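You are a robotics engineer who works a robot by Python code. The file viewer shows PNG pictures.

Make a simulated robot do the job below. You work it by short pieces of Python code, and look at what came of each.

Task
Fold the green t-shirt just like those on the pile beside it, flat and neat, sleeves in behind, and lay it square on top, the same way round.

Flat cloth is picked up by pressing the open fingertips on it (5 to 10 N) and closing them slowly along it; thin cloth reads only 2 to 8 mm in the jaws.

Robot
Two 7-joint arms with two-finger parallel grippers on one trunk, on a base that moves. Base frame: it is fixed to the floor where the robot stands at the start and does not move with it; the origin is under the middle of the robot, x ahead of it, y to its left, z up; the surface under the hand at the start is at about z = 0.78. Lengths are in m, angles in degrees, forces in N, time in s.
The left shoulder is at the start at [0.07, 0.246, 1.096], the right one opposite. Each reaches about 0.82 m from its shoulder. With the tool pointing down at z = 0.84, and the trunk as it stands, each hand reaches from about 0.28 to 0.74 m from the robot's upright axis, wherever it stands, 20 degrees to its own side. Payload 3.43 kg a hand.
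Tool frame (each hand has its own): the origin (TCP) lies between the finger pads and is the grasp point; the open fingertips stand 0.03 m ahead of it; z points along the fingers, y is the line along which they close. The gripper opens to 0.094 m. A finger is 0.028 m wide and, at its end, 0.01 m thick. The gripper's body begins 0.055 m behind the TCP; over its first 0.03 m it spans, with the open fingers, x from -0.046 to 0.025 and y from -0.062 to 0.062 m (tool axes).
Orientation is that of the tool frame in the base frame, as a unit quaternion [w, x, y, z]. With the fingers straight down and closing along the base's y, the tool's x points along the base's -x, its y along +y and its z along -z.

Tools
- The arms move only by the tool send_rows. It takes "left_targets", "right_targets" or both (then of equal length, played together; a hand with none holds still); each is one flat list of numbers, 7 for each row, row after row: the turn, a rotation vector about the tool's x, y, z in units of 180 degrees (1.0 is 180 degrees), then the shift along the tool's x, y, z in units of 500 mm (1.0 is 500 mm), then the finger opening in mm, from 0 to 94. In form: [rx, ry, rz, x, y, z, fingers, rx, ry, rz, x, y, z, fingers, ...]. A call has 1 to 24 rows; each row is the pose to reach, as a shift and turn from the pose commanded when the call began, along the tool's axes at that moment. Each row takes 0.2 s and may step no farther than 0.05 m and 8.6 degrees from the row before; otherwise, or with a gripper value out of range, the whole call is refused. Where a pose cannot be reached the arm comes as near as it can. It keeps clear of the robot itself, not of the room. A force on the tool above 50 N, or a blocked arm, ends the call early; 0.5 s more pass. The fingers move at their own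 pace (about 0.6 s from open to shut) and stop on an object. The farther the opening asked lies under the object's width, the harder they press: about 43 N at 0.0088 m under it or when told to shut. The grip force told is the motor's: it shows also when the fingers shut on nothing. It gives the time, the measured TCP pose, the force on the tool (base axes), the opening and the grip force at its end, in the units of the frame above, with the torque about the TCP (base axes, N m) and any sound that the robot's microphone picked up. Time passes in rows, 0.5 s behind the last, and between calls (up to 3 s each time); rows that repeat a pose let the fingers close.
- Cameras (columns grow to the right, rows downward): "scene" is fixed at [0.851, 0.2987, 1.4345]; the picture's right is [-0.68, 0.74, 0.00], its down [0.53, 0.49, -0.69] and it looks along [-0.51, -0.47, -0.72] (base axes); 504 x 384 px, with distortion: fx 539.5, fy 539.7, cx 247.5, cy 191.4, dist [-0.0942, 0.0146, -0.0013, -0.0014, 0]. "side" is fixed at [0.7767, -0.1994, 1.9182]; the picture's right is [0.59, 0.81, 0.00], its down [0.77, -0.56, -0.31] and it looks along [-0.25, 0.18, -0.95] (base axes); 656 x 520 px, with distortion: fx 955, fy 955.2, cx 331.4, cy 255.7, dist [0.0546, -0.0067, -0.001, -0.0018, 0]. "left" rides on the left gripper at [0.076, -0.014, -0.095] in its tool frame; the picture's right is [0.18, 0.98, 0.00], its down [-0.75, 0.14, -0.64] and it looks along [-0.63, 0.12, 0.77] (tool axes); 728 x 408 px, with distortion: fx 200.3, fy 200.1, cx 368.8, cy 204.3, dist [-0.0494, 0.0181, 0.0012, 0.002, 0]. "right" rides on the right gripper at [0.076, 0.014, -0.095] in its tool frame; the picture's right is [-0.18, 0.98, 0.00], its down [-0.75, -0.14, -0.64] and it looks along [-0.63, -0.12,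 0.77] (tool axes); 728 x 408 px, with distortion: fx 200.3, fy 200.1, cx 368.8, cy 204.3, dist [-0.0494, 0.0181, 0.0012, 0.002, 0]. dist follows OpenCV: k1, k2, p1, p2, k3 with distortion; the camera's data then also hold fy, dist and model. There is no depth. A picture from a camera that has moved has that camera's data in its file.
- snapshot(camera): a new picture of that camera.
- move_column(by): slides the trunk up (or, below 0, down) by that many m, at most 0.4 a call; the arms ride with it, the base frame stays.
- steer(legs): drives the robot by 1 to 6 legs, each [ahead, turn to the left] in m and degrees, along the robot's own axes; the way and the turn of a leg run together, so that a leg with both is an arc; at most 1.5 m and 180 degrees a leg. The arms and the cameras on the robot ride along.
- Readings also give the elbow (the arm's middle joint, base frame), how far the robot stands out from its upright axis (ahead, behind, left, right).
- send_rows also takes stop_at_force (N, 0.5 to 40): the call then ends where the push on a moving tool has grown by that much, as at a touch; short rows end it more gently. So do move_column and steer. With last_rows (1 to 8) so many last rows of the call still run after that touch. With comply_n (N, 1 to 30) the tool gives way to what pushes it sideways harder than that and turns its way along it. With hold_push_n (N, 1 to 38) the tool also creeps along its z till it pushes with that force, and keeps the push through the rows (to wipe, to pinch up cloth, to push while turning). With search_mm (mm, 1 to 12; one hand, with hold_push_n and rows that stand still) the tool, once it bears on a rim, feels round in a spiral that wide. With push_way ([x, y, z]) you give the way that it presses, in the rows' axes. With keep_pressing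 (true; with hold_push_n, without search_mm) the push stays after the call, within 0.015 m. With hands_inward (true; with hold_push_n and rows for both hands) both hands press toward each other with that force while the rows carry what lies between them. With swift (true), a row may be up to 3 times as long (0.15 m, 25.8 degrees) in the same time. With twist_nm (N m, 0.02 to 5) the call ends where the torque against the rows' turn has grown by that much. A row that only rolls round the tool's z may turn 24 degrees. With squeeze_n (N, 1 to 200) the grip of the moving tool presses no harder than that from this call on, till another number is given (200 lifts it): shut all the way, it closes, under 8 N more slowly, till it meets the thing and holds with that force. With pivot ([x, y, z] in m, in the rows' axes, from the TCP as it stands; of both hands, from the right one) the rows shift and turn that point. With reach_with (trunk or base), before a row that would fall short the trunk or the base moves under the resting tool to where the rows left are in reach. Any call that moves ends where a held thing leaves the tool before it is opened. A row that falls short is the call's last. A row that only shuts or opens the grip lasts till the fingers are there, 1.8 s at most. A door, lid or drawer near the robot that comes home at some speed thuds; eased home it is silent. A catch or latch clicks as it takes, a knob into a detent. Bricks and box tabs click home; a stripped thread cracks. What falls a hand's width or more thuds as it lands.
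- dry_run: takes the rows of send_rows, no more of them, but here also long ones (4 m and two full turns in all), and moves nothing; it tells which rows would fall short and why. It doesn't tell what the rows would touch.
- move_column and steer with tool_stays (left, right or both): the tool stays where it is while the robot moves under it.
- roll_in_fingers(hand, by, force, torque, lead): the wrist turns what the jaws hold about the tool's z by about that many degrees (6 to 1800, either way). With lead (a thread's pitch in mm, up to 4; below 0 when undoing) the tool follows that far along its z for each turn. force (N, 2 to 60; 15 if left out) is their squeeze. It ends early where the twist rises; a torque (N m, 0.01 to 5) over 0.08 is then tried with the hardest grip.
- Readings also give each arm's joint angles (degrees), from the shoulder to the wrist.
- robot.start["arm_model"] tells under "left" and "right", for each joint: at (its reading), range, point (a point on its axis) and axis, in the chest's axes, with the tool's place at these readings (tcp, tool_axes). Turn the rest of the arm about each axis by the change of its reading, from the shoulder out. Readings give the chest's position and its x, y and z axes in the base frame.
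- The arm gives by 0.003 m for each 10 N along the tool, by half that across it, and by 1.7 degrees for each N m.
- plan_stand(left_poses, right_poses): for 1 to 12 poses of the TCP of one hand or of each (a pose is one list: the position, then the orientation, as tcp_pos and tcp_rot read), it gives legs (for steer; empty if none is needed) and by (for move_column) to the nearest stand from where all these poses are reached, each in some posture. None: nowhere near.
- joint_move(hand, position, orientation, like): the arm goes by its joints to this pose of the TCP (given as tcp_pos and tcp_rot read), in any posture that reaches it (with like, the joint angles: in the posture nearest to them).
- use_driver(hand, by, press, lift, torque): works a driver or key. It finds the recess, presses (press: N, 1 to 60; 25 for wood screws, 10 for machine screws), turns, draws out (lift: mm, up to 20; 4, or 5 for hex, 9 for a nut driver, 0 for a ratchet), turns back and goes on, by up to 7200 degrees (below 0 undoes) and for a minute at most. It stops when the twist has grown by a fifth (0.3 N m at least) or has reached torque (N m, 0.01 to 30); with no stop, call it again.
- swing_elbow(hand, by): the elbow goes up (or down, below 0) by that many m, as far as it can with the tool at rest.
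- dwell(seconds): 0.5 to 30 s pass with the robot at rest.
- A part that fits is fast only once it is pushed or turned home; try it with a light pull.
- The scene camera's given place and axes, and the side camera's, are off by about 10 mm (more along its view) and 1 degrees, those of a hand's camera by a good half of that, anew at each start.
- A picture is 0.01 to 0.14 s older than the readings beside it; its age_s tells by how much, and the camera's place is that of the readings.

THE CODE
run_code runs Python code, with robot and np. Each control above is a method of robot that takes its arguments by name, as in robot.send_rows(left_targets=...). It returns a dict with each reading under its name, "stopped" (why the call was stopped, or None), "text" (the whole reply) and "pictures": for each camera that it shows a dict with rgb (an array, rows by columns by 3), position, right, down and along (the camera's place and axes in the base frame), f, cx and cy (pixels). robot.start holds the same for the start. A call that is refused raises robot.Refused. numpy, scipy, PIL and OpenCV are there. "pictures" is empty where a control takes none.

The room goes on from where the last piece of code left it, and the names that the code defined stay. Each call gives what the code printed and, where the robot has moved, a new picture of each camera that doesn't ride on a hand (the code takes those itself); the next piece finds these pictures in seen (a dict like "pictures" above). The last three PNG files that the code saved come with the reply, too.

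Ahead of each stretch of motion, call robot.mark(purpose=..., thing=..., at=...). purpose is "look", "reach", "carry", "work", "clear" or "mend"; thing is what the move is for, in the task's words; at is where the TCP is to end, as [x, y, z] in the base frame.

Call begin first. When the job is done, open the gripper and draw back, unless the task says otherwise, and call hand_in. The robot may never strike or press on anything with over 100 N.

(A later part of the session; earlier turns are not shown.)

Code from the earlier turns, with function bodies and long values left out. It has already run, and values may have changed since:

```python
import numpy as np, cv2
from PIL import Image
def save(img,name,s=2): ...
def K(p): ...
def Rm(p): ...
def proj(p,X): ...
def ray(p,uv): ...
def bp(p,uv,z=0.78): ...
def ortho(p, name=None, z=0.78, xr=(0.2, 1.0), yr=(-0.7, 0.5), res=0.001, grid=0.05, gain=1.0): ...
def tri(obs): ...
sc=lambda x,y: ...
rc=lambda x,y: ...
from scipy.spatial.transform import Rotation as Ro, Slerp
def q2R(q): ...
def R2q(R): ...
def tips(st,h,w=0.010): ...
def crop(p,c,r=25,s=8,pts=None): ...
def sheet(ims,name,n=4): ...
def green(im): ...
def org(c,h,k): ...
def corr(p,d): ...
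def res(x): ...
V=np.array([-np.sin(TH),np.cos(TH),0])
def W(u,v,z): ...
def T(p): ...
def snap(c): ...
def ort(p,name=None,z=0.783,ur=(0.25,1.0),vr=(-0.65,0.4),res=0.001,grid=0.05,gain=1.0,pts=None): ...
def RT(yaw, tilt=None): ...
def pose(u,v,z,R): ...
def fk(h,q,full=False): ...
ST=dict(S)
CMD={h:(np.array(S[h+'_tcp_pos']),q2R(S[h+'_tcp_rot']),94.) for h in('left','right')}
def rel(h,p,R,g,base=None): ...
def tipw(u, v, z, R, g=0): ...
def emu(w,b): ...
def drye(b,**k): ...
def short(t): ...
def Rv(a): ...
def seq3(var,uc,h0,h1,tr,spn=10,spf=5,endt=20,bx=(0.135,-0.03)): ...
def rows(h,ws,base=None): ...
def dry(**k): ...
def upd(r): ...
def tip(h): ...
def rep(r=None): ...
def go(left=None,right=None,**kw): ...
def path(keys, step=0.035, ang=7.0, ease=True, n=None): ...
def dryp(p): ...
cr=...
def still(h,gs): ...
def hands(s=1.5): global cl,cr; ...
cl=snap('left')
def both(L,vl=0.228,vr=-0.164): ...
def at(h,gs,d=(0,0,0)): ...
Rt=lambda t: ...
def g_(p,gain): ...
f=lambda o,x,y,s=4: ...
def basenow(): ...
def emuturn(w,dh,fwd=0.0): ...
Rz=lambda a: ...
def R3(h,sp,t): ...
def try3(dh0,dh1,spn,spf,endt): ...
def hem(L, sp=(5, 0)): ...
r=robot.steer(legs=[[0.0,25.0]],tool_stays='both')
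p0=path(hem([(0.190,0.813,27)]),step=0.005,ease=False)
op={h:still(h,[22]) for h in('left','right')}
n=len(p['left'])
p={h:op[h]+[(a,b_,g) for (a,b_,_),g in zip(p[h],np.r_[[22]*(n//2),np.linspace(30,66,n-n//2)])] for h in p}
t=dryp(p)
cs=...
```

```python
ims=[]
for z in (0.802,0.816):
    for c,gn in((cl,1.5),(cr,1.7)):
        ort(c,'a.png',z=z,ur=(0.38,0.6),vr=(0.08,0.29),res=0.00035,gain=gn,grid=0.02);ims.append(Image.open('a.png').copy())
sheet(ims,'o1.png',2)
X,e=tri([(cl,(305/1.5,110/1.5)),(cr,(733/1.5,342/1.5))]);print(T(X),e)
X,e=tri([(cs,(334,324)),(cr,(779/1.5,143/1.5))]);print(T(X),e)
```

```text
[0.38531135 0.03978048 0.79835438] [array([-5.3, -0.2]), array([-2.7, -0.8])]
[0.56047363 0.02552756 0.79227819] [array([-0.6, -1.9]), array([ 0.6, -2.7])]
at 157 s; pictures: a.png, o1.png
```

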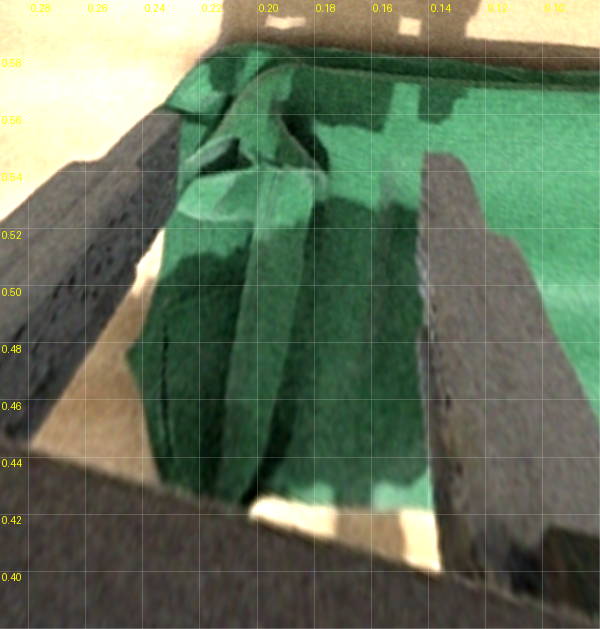

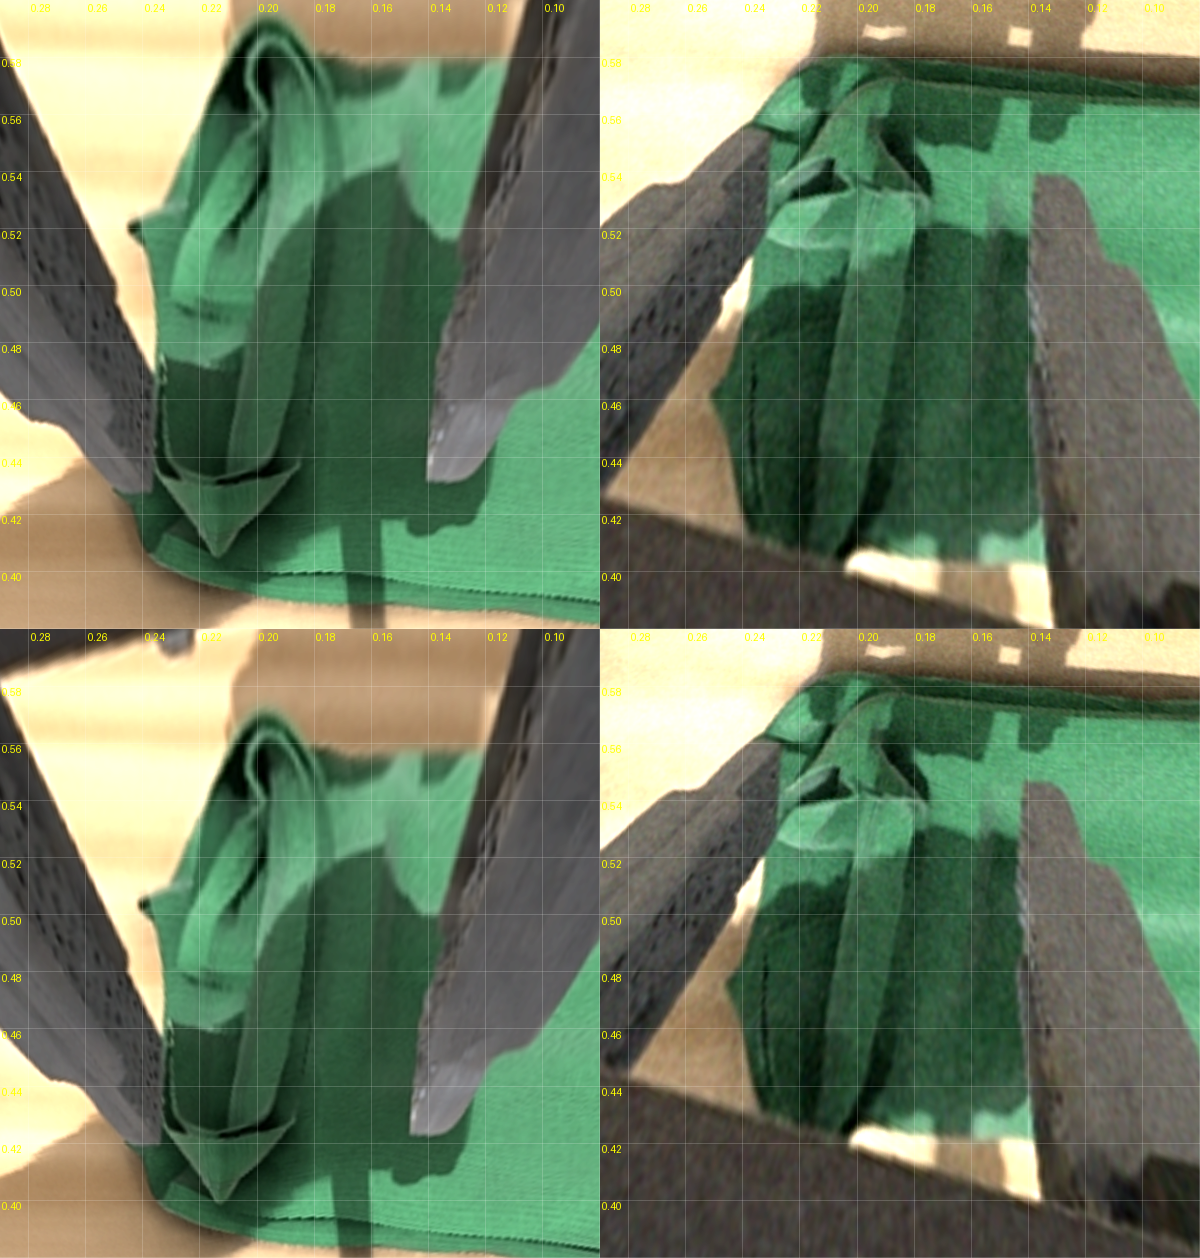

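```python
sc_=snap('scene')
print('post foot',T(bp(sc_,[(324,152),(335,160),(281,169),(323,149)],0.0)).round(3))
print('table right edge',T(bp(sc_,[(107,43),(0,89)],0.78)).round(3))
for z in (0.5,0.7,0.9,1.0): print(z,T(bp(sc_,[(331,58),(340,62)],z)).round(3))
save(np.clip(seen['scene']['rgb'][0:200,260:440]*1.3,0,255).astype(np.uint8),'o1.png',5)
save(np.clip(cr['rgb'][200:408,450:728]*1.8,0,255).astype(np.uint8),'o2.png',4)
```

```text
post foot [[-0.474 -0.636  0.   ]
 [-0.472 -0.575  0.   ]
 [-0.278 -0.677  0.   ]
 [-0.484 -0.651  0.   ]]
table right edge [[ 0.324 -0.668  0.78 ]
 [ 0.588 -0.661  0.78 ]]
0.5 [[-0.371 -0.572  0.5  ]
 [-0.376 -0.538  0.5  ]]
0.7 [[-0.117 -0.364  0.7  ]
 [-0.12  -0.337  0.7  ]]
0.9 [[ 0.138 -0.156  0.9  ]
 [ 0.135 -0.137  0.9  ]]
1.0 [[ 0.265 -0.052  1.   ]
 [ 0.263 -0.037  1.   ]]
at 157 s; pictures: o1.png, o2.png
```

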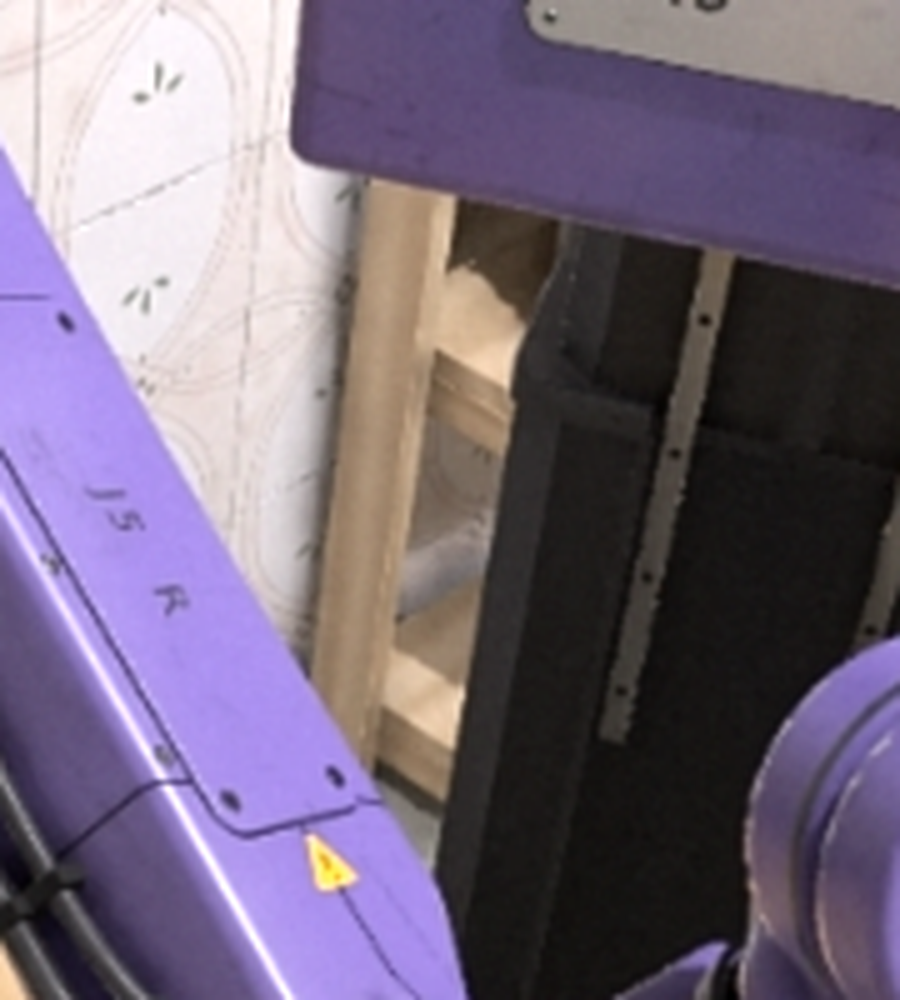

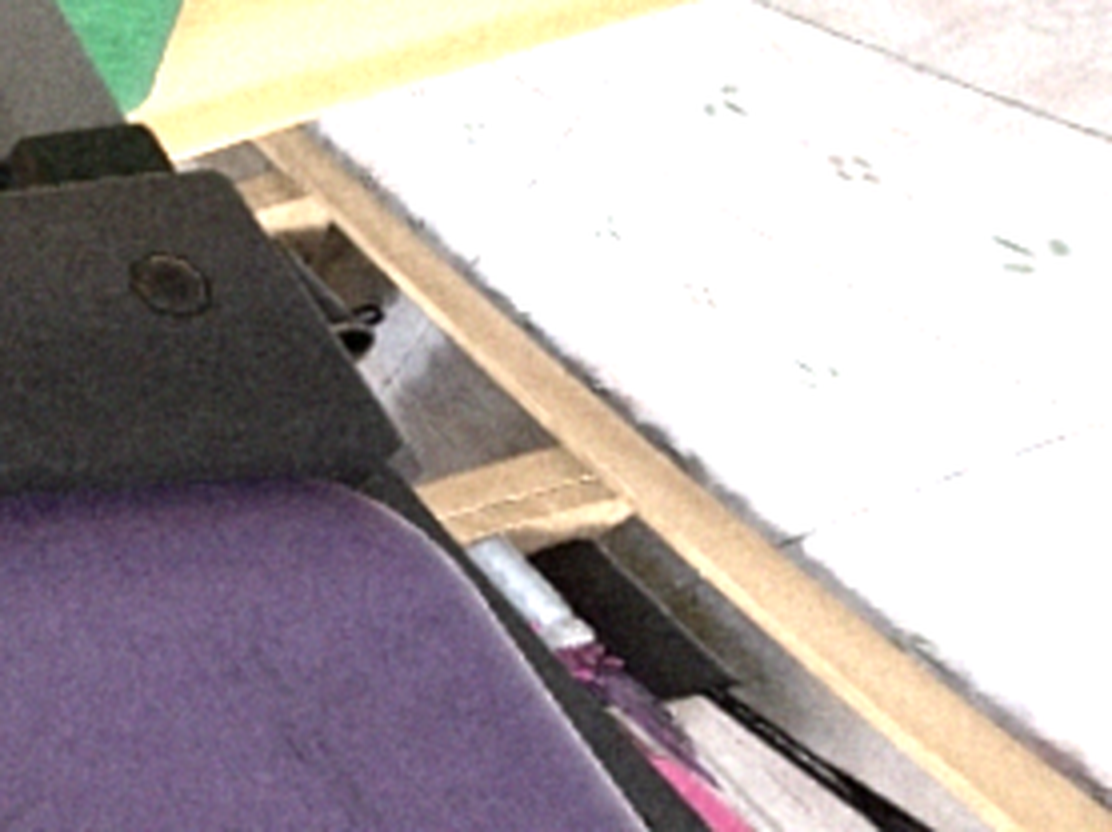

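```python
print([l for l in ST['text'].split('\n') if 'allow' in l or 'elbow' in l])
def R4(h,t,yawd=-4.0,sp=0):
    # t: tilt about the edge, + = fingers point away from the robot; sp: splay of the wrist outward
    s=1 if h=='left' else -1
    return Rz(yawd)*RT(90*s,(0,-t,0)) if sp==0 else Rz(yawd)*Ro.from_rotvec(np.radians(-t)*V)*Rv(-s*sp)*RT(90*s)
def try4(dh0,dh1,sp=0,te=45,lyaw=90):
    out={}
    L=[emuturn((CMD['left'][0],CMD['left'][1],0),dh0),emuturn(tipw(0.46,0.17,0.86,RT(135)),dh0),emuturn(tipw(0.488,0.158,0.84,R4('left',0)),dh0),emuturn(tipw(0.488,0.158,0.802,R4('left',0)),dh0),emuturn(tipw(0.493,0.235,0.798,R4('left',0)),dh0),emuturn(tipw(0.54,0.22,0.85,R4('left',-7)),dh0)]
    c=(CMD['right'][0],CMD['right'][1],0)
    R=[c,emuturn(tipw(0.6,0.0,0.88,RT(-30)),dh0),emuturn(tipw(0.6,-0.02,0.88,RT(-60)),dh0),emuturn(tipw(0.6,-0.02,0.88,RT(-60)),dh0),emuturn(tipw(0.59,0.0,0.87,RT(-80)),dh0),emuturn(tipw(0.57,0.04,0.85,R4('right',-7)),dh0)]
    for h,Ls,(u,v),vf in(('left',L,(0.563,0.19),-0.305),('right',R,(0.552,0.047),-0.448)):
        Ls+=[emuturn(tipw(u,v,0.788,R4(h,-14,sp=sp)),dh0),emuturn(tipw(u-0.05,v,0.90,R4(h,-5,sp=sp)),dh0),emuturn(tipw(u-0.03,v,1.02,R4(h,10,sp=sp)),dh0)]
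        Ls+=[emuturn(tipw(0.59,vf,1.02,R4(h,15,1.4,sp)),dh1),emuturn(tipw(0.51,vf,0.93,R4(h,30,1.4,sp)),dh1),emuturn(tipw(0.432,vf,0.84,R4(h,te,1.4,sp)),dh1),emuturn(tipw(0.40,vf,0.89,R4(h,te-15,1.4,sp)),dh1)]
    return short(dry(left=L,right=R))
for a in [(-17,-62),(-17,-67),(-17,-57),(-20,-62,4),(-17,-67,4,30)]:
    print(a,try4(*a))
```

```text
['left_elbow: [0.243, 0.424, 1.217]', 'right_elbow: [0.472, -0.128, 1.204]', "left joints allow a turn about the tool's z of: [20.0, -360.0]", "right joints allow a turn about the tool's z of: [110.0, -230.0]"]
(-17, -62) L:2, 3, 4, 5, 6, 7, 8, 9, 10, 11:joint 7 at its end (1 is at the shoulder); short by 0.01 m and 8.0 degrees
(-17, -67) L:2, 3, 4, 5, 6, 7, 8, 9, 10, 11:joint 7 at its end (1 is at the shoulder); short by 0.01 m and 8.0 degrees
(-17, -57) L:2, 3, 4, 5, 6, 7, 8, 9, 10, 11, 12:joint 7 at its end (1 is at the shoulder); short by 0.01 m and 8.0 degrees
(-20, -62, 4) L:2, 3, 4, 5, 6, 7, 8, 9, 10, 11, 12:joint 7 at its end (1 is at the shoulder); short by 0.007 m and 5.0 degrees
(-17, -67, 4, 30) L:2, 3, 4, 5, 6, 7, 8, 9, 10, 11:joint 7 at its end (1 is at the shoulder); short by 0.01 m and 8.0 degrees
at 157 s; pictures: scene, side
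```

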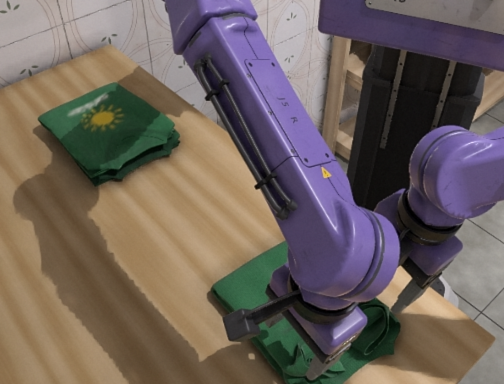

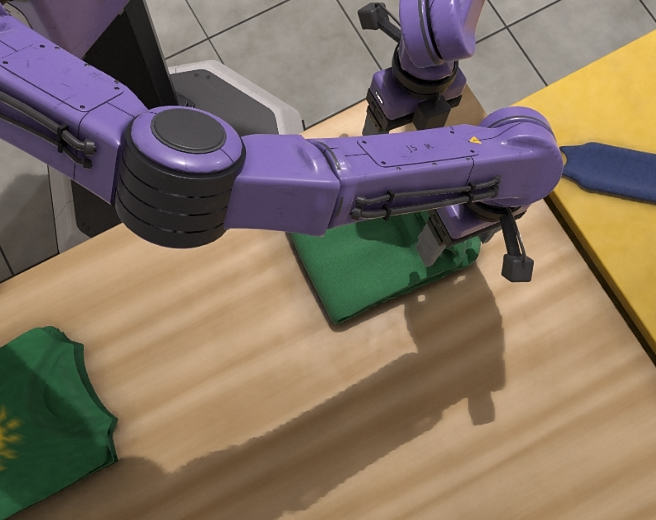

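```python
def R4(h,t,yawd=-4.0,sp=0):
    s=1 if h=='left' else -1
    return Rz(yawd)*Ro.from_rotvec(np.radians(-t)*V)*Rv(-s*sp)*RT(-90)
def try4(dh0,dh1,spl=0,spr=0,te=45,vl=0.19):
    L=[emuturn((CMD['left'][0],CMD['left'][1],0),dh0),emuturn(tipw(0.46,0.17,0.86,RT(220)),dh0),emuturn(tipw(0.488,0.158,0.84,R4('left',0)),dh0),emuturn(tipw(0.488,0.158,0.802,R4('left',0)),dh0),emuturn(tipw(0.493,0.235,0.798,R4('left',0)),dh0),emuturn(tipw(0.54,0.22,0.85,R4('left',-7,sp=spl)),dh0)]
    c=(CMD['right'][0],CMD['right'][1],0)
    R=[c,emuturn(tipw(0.6,-0.02,0.88,RT(-30)),dh0),emuturn(tipw(0.6,-0.04,0.88,RT(-60)),dh0),emuturn(tipw(0.6,-0.04,0.88,RT(-60)),dh0),emuturn(tipw(0.59,0.0,0.87,RT(-80)),dh0),emuturn(tipw(0.57,0.04,0.85,R4('right',-7,sp=spr)),dh0)]
    for h,Ls,(u,v),vf,sp in(('left',L,(0.563,vl),-0.495+vl,spl),('right',R,(0.552,0.047),-0.448,spr)):
        Ls+=[emuturn(tipw(u,v,0.788,R4(h,-14,sp=sp)),dh0),emuturn(tipw(u-0.05,v,0.90,R4(h,-5,sp=sp)),dh0),emuturn(tipw(u-0.03,v,1.02,R4(h,10,sp=sp)),dh0)]
        Ls+=[emuturn(tipw(0.59,vf,1.02,R4(h,15,1.4,sp)),dh1),emuturn(tipw(0.51,vf,0.93,R4(h,30,1.4,sp)),dh1),emuturn(tipw(0.432,vf,0.84,R4(h,te,1.4,sp)),dh1),emuturn(tipw(0.40,vf,0.89,R4(h,te-15,1.4,sp)),dh1)]
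    return short(dry(left=L,right=R))
for a in [(-17,-62,0,0),(-17,-62,5,0),(-17,-62,5,5),(-17,-62,8,8),(-17,-67,5,5),(-17,-57,5,5),(-17,-62,5,5,30)]:
    print(a,try4(*a))
```

```text
(-17, -62, 0, 0) every row is in reach
(-17, -62, 5, 0) every row is in reach
(-17, -62, 5, 5) every row is in reach
(-17, -62, 8, 8) every row is in reach
(-17, -67, 5, 5) every row is in reach
(-17, -57, 5, 5) every row is in reach
(-17, -62, 5, 5, 30) every row is in reach
at 157 s; pictures: scene, side
```

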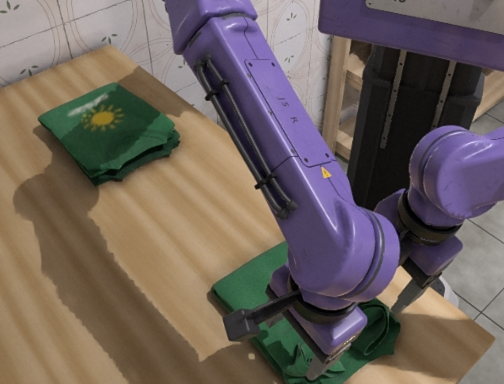

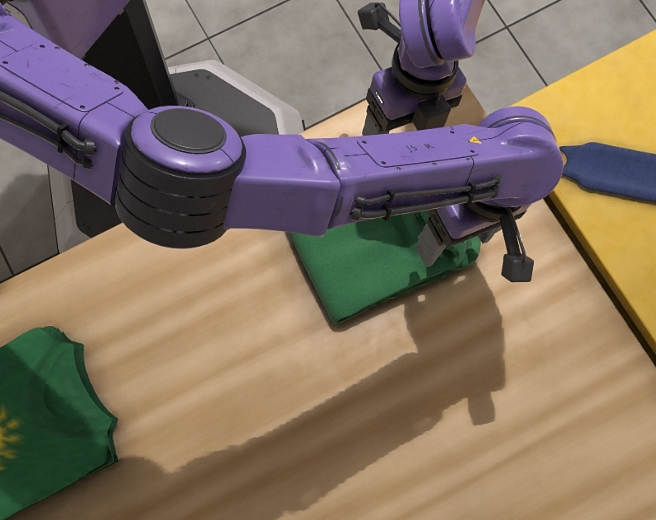

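```python
robot.mark(purpose='work',thing='green t-shirt',at=list(map(float,W(0.493,0.235,0.828))))
r=robot.steer(legs=[[0.0,-17.0]],tool_stays='left');upd(r);rep()
Rr=lambda a:RT(a)
p=path({'left':[((0.455,0.175,0.855),RT(222),66),((0.487,0.152,0.835),R4('left',0),66),((0.487,0.155,0.804),R4('left',0),66),((0.489,0.19,0.802),R4('left',0),66),((0.492,0.232,0.798),R4('left',0),66),((0.495,0.243,0.815),R4('left',0),66),((0.51,0.24,0.86),R4('left',-3),56)],
        'right':[((0.60,-0.01,0.865),RT(-55),56),((0.595,-0.025,0.87),RT(-88),44),((0.592,-0.025,0.87),RT(-94),44),((0.59,-0.02,0.87),R4('right',-3,sp=2),44),((0.585,-0.005,0.868),R4('right',-6,sp=4),44),((0.582,0.005,0.865),R4('right',-8,sp=5),44),((0.578,0.02,0.86),R4('right',-10,sp=5),44)]},step=0.018,ang=7)
t=dryp(p);print(len(p['left']),short(t))
if t.startswith('every'):
    go(**p);rep();hands(1.5)
    cs=snap('side');ort(cs,'o1.png',z=0.80,ur=(0.3,0.7),vr=(-0.1,0.32),res=0.0004,gain=1.4)
```

```text
t 160.0 stopped None base [0.051, -0.023, 3.7] chest z 1.1743
left tip [0.4164 0.1942 0.8479] dir [ 0.08 -0.18 -0.98] F [ 0.5 -0.2  0.4] gap 0.0663 gf 0.1 [110.0, 50.4, 48.4, 125.6, 70.6, 59.0, -137.9]
right tip [0.5941 0.0284 0.8478] dir [-0.06 -0.16 -0.98] F [ 0.6 -0.8 -0.5] gap 0.0663 gf 0.0 [98.9, 4.8, 55.4, 66.8, 87.0, 87.5, 59.3]
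25 every row is in reach
t 166.0 stopped None base [0.051, -0.023, 3.7] chest z 1.1737
left tip [0.5098 0.2403 0.8598] dir [-0.05  0.01 -1.  ] F [-0.2  0.1  0. ] gap 0.0564 gf 0.0 [104.1, 37.9, 57.1, 98.5, 77.5, 79.5, -72.0]
right tip [0.5779 0.0195 0.8597] dir [-0.17  0.1  -0.98] F [ 0.  -0.4  0.3] gap 0.0432 gf 0.1 [96.7, 20.0, 63.9, 77.9, 91.0, 80.3, 131.1]
at 166 s; pictures: scene, side, l.png, r.png, o1.png
```

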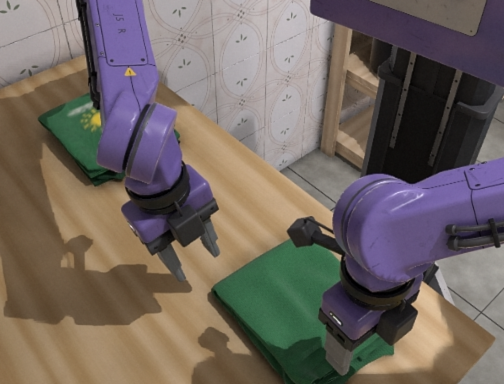

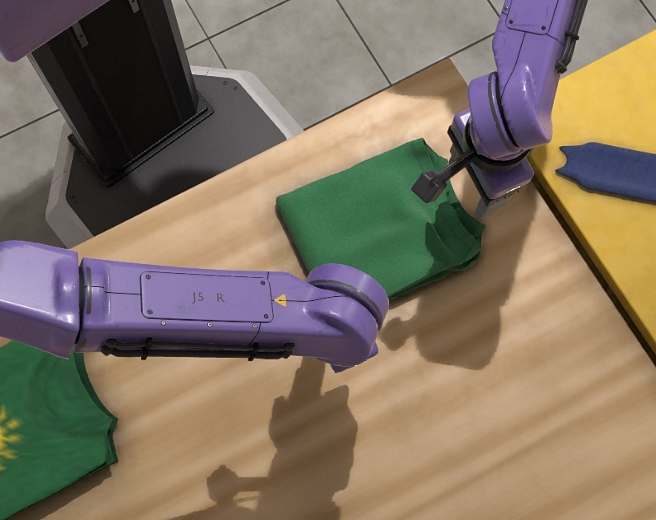

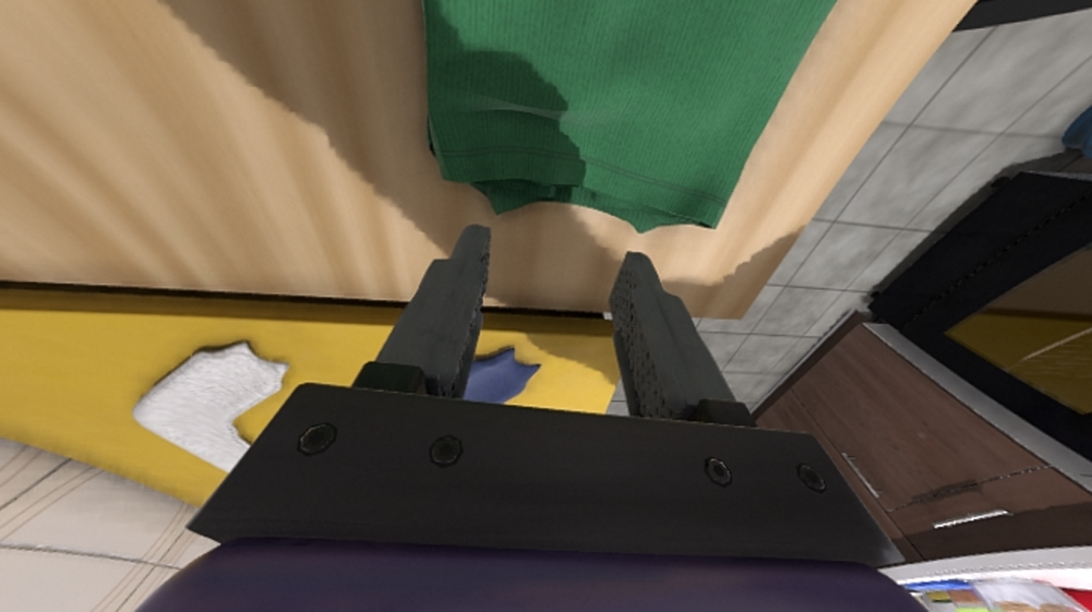

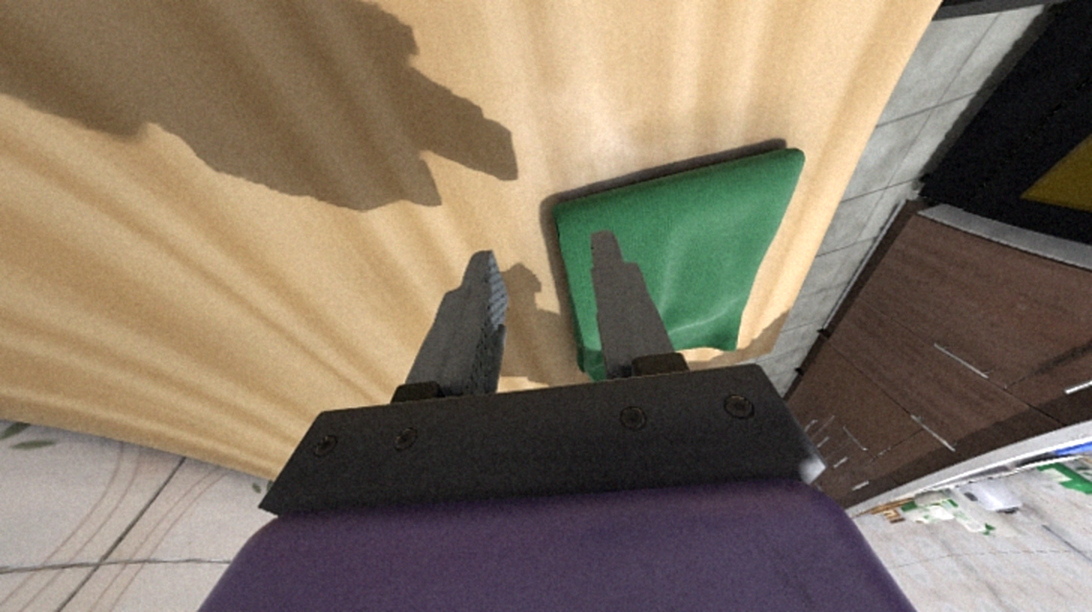

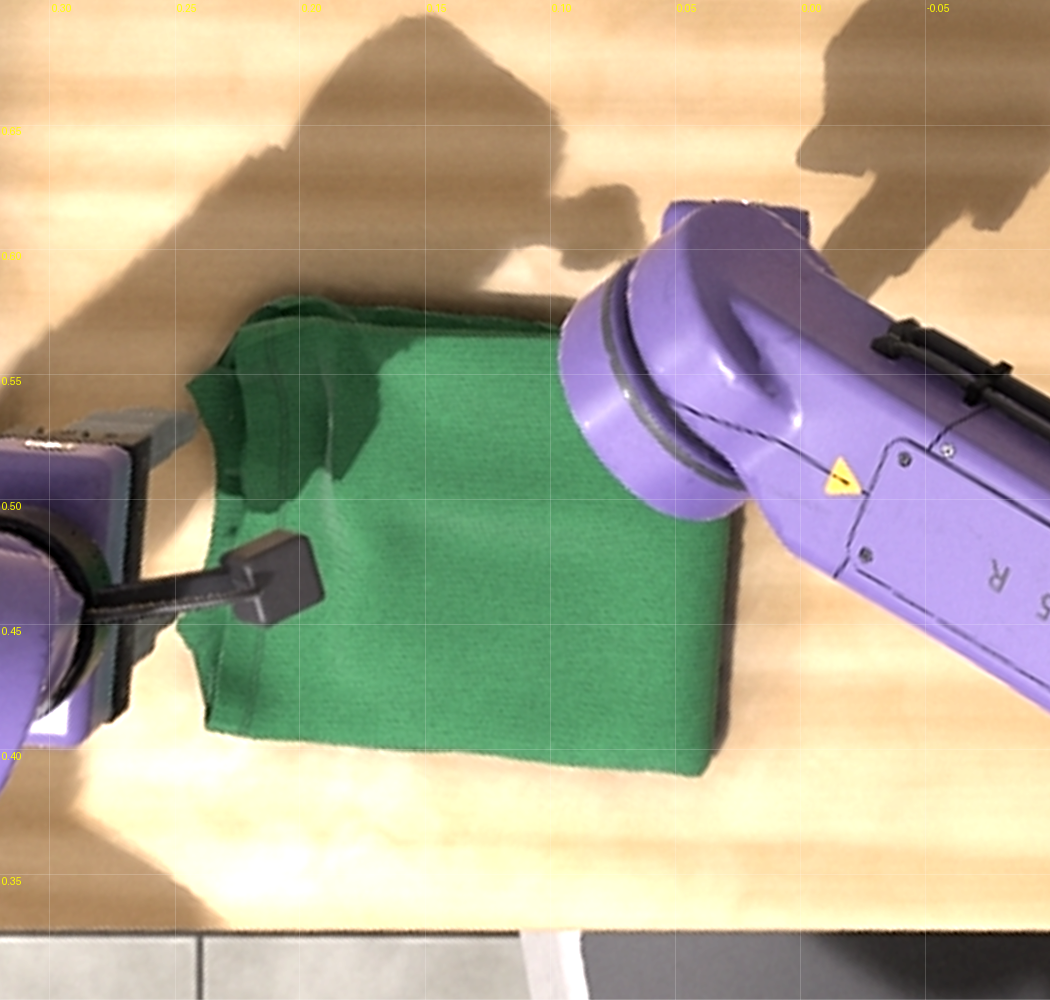

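```python
p=path({'left':[((0.555,0.20,0.845),R4('left',-10,sp=5),42),((0.566,0.19,0.822),R4('left',-11,sp=5),42),((0.566,0.19,0.797),R4('left',-11,sp=5),42)],
        'right':[((0.558,0.042,0.84),R4('right',-11,sp=5),42),((0.553,0.047,0.82),R4('right',-11,sp=5),42),((0.553,0.047,0.797),R4('right',-11,sp=5),42)]},step=0.014)
t=dryp(p);print(len(p['left']),short(t))
if t.startswith('every'):
    robot.mark(purpose='reach',thing='green t-shirt',at=list(map(float,p['left'][-1][0])))
    go(**p);rep();hands(2)
```

```text
11 every row is in reach
t 168.5 stopped None base [0.051, -0.023, 3.7] chest z 1.1737
left tip [0.5662 0.1898 0.7971] dir [-0.2  -0.07 -0.98] F [0.  0.  0.5] gap 0.0416 gf 0.1 [89.4, 18.2, 61.0, 65.4, 88.7, 84.2, -87.4]
right tip [0.5531 0.0473 0.7975] dir [-0.19  0.1  -0.98] F [-0.1 -0.3  0.4] gap 0.0432 gf 0.1 [89.1, 14.8, 63.4, 74.2, 89.7, 74.4, 135.9]
at 169 s; pictures: scene, side, l.png, r.png
```

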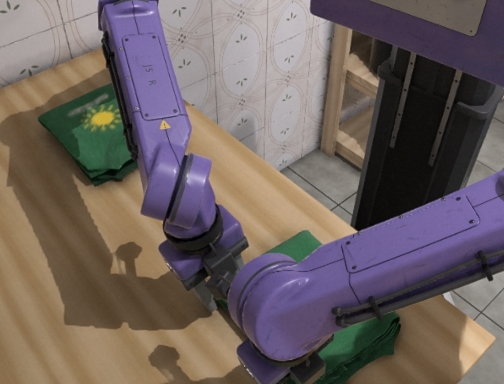

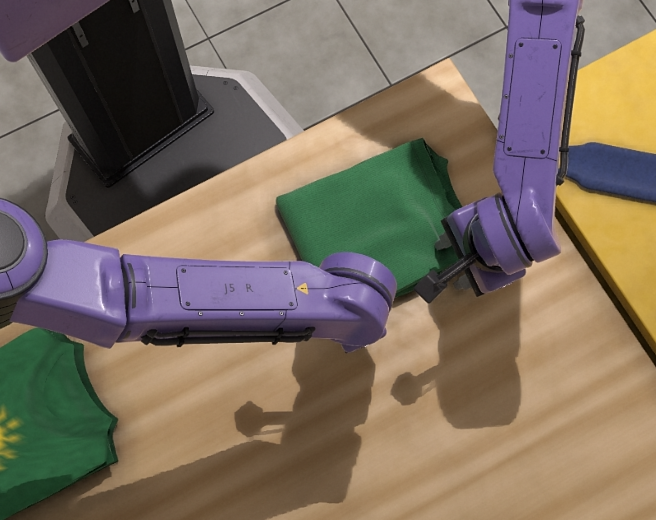

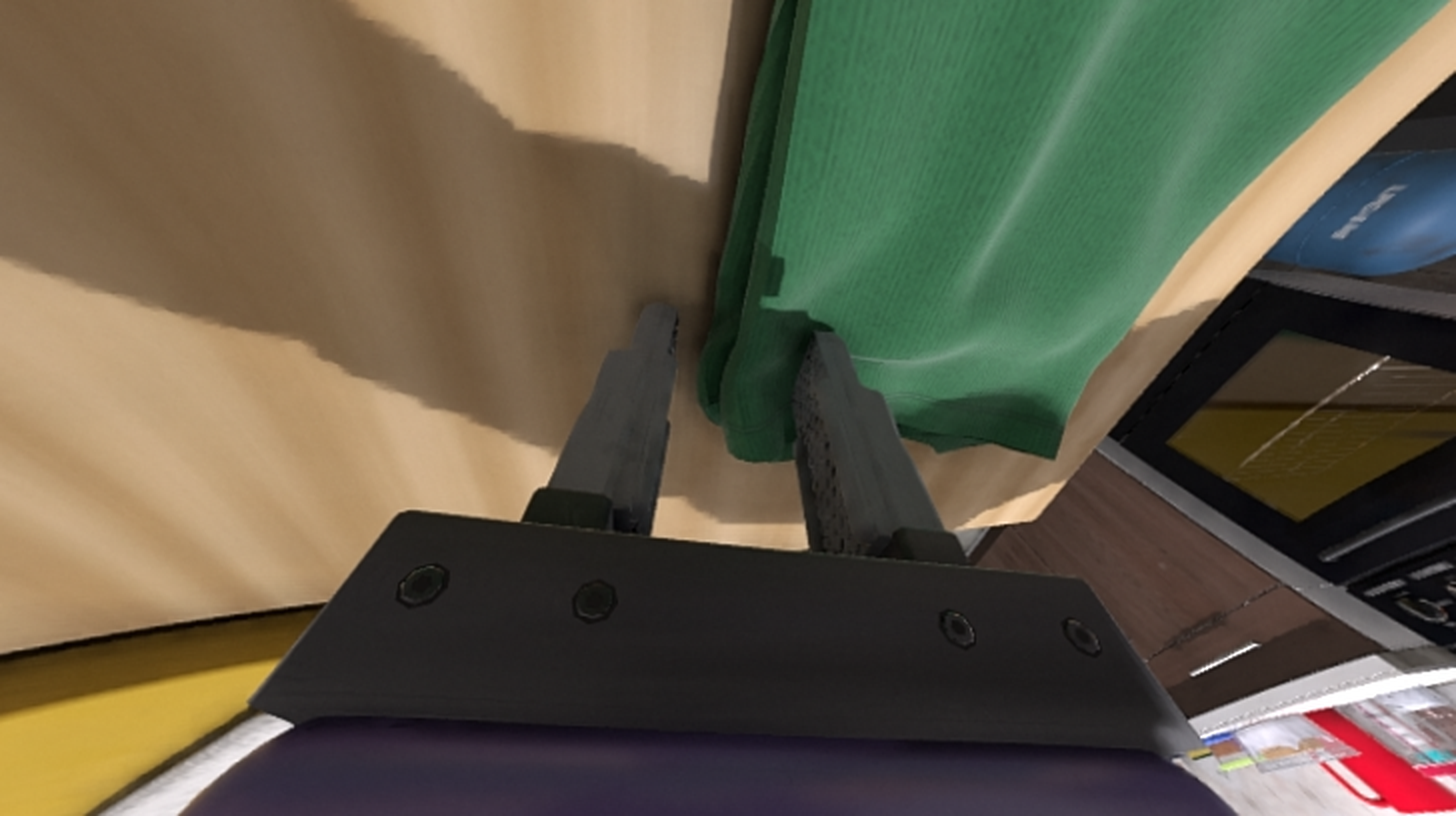

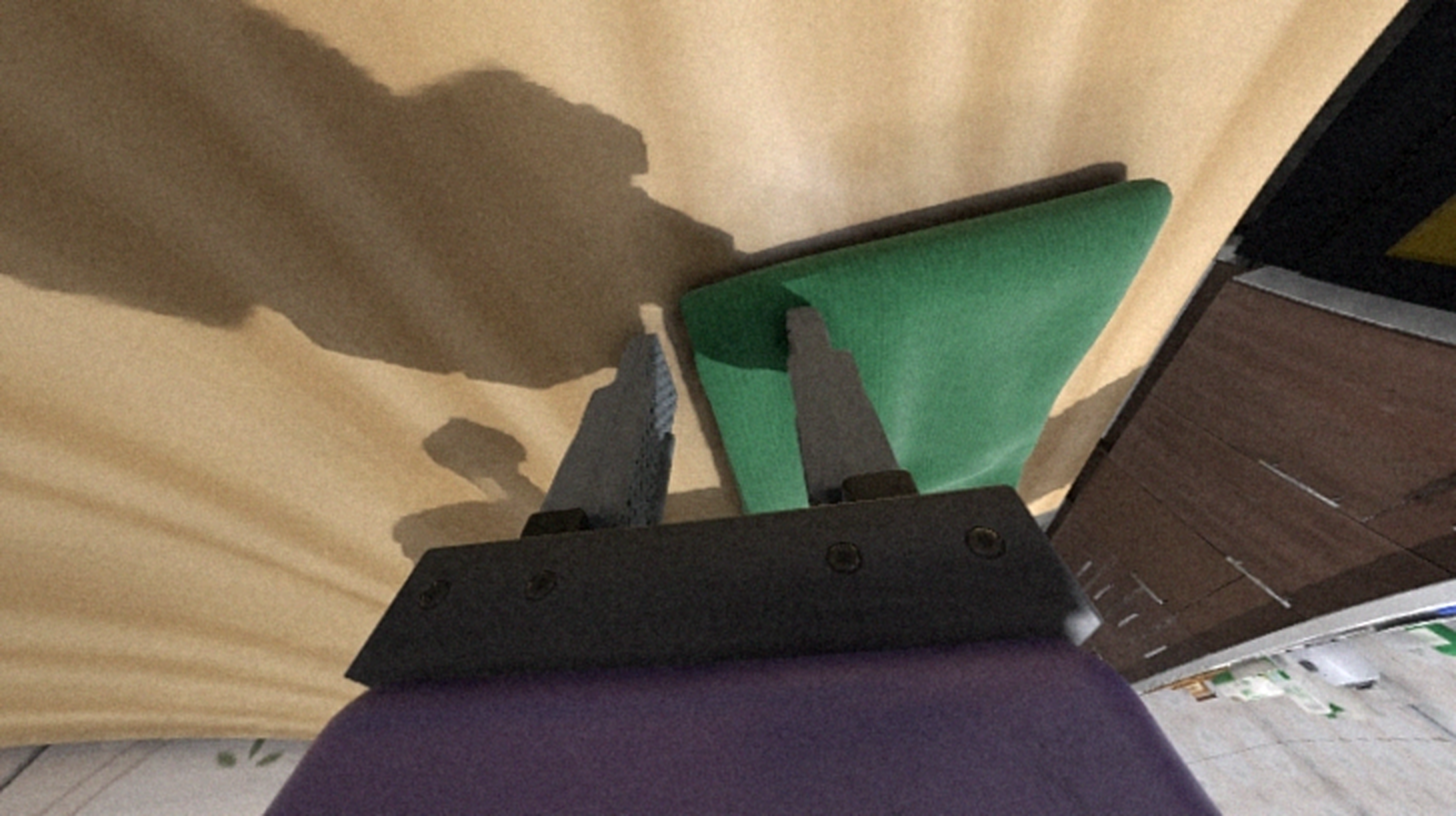

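```python
r=go(left=at('left',[42]*6,(-0.004,0,-0.005)),right=at('right',[42]*6,(-0.003,0,-0.005)),hold_push_n=7);rep()
for h in('left','right'): print(h,T(ST[h+'_wrist_torque']).round(3))
hands(2)
```

```text
t 170.0 stopped None base [0.051, -0.023, 3.7] chest z 1.1738
left tip [0.5613 0.1893 0.7861] dir [-0.19 -0.07 -0.98] F [2.1 1.3 6.4] gap 0.0416 gf 0.0 [88.3, 18.6, 60.9, 66.2, 88.1, 82.3, -86.0]
right tip [0.5487 0.048  0.7867] dir [-0.18  0.1  -0.98] F [ 0.9 -1.7  6.9] gap 0.0432 gf 0.1 [87.9, 14.3, 63.1, 74.0, 89.0, 73.0, 137.2]
left [ 0.004 -0.211  0.05 ]
right [-0.063 -0.148 -0.03 ]
at 170 s; pictures: scene, side, l.png, r.png
```

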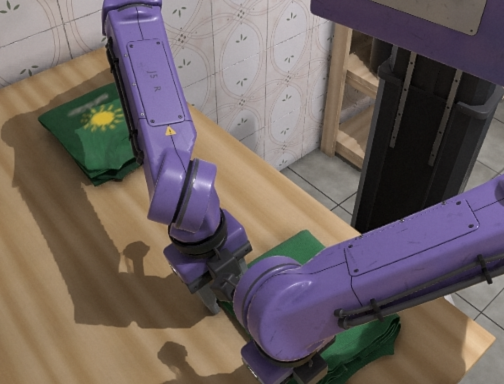

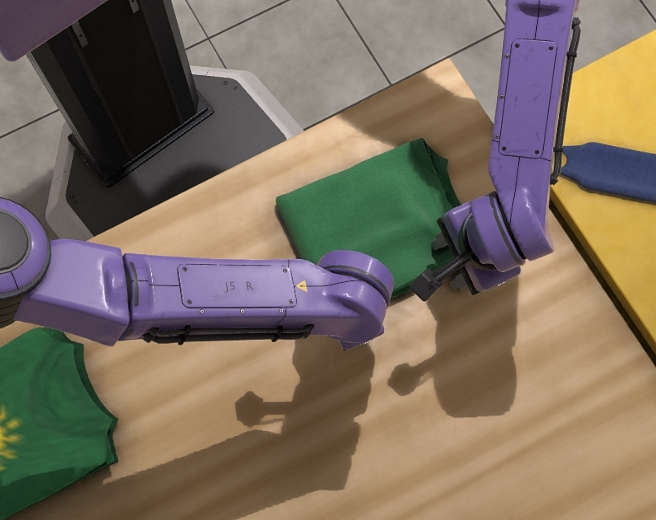

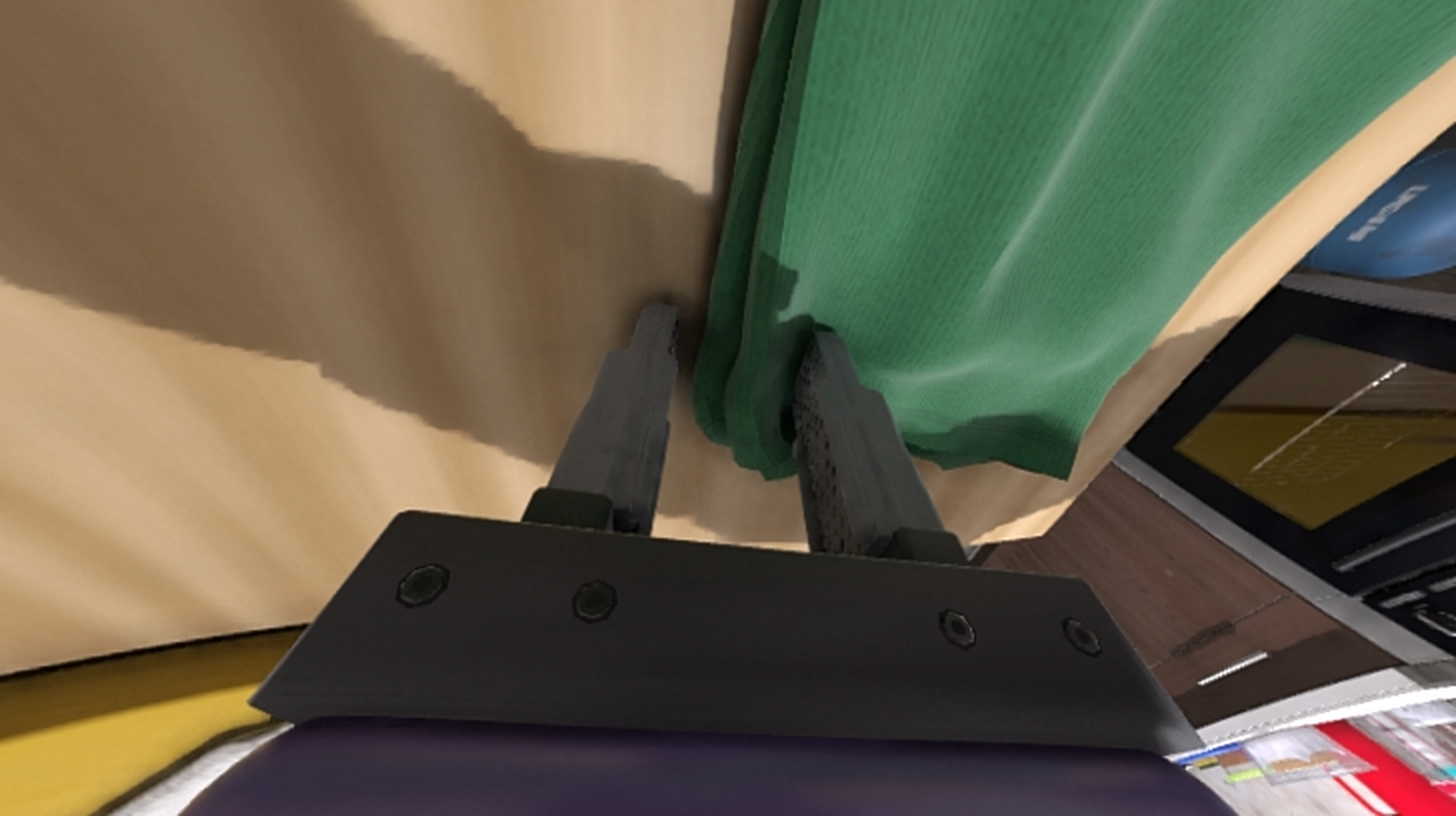

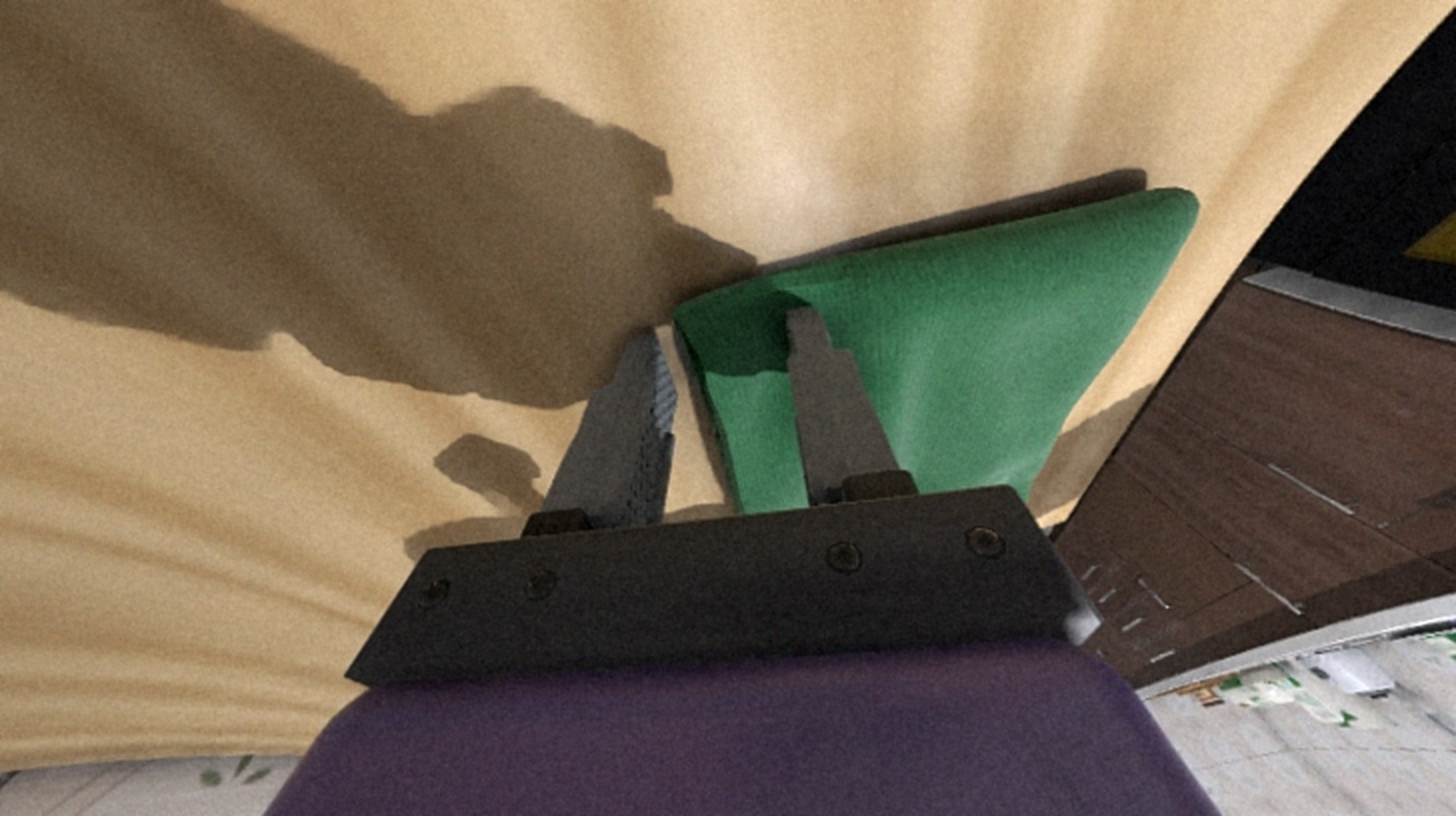

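```python
def closing(h,L):
    t0=tip(h);R0=CMD[h][1];ax=Rz(-4).apply(V)
    return [tipw(*t0,Ro.from_rotvec(np.radians(a)*ax)*R0,g) for g,a in L]
L=[(42,0),(37,0.2),(32,0.4),(28,0.8),(24,1.6),(20,2.6),(16,3.8),(12,5),(6,5.2),(0,5.2),(0,5.2)]
k={h:closing(h,L) for h in('left','right')}
print(short(dry(**k)),T(k['left'][-1][1].apply([0,0,1])))
r=go(**k,hold_push_n=7);rep();hands(2)
```

```text
every row is in reach [-0.27855482 -0.0655782  -0.95817885]
t 172.6 stopped None base [0.051, -0.023, 3.7] chest z 1.1738
left tip [0.559  0.1885 0.7861] dir [-0.29 -0.07 -0.96] F [-2.1 -0.   8.6] gap 0.0078 gf 37.7 [86.7, 14.1, 60.0, 57.5, 90.7, 89.9, -93.5]
right tip [0.5466 0.0492 0.7874] dir [-0.28  0.11 -0.95] F [-0.2 -0.1  8.2] gap 0.0062 gf 35.3 [85.9, 12.6, 64.3, 67.6, 93.4, 78.5, 129.0]
at 173 s; pictures: scene, side, l.png, r.png
```

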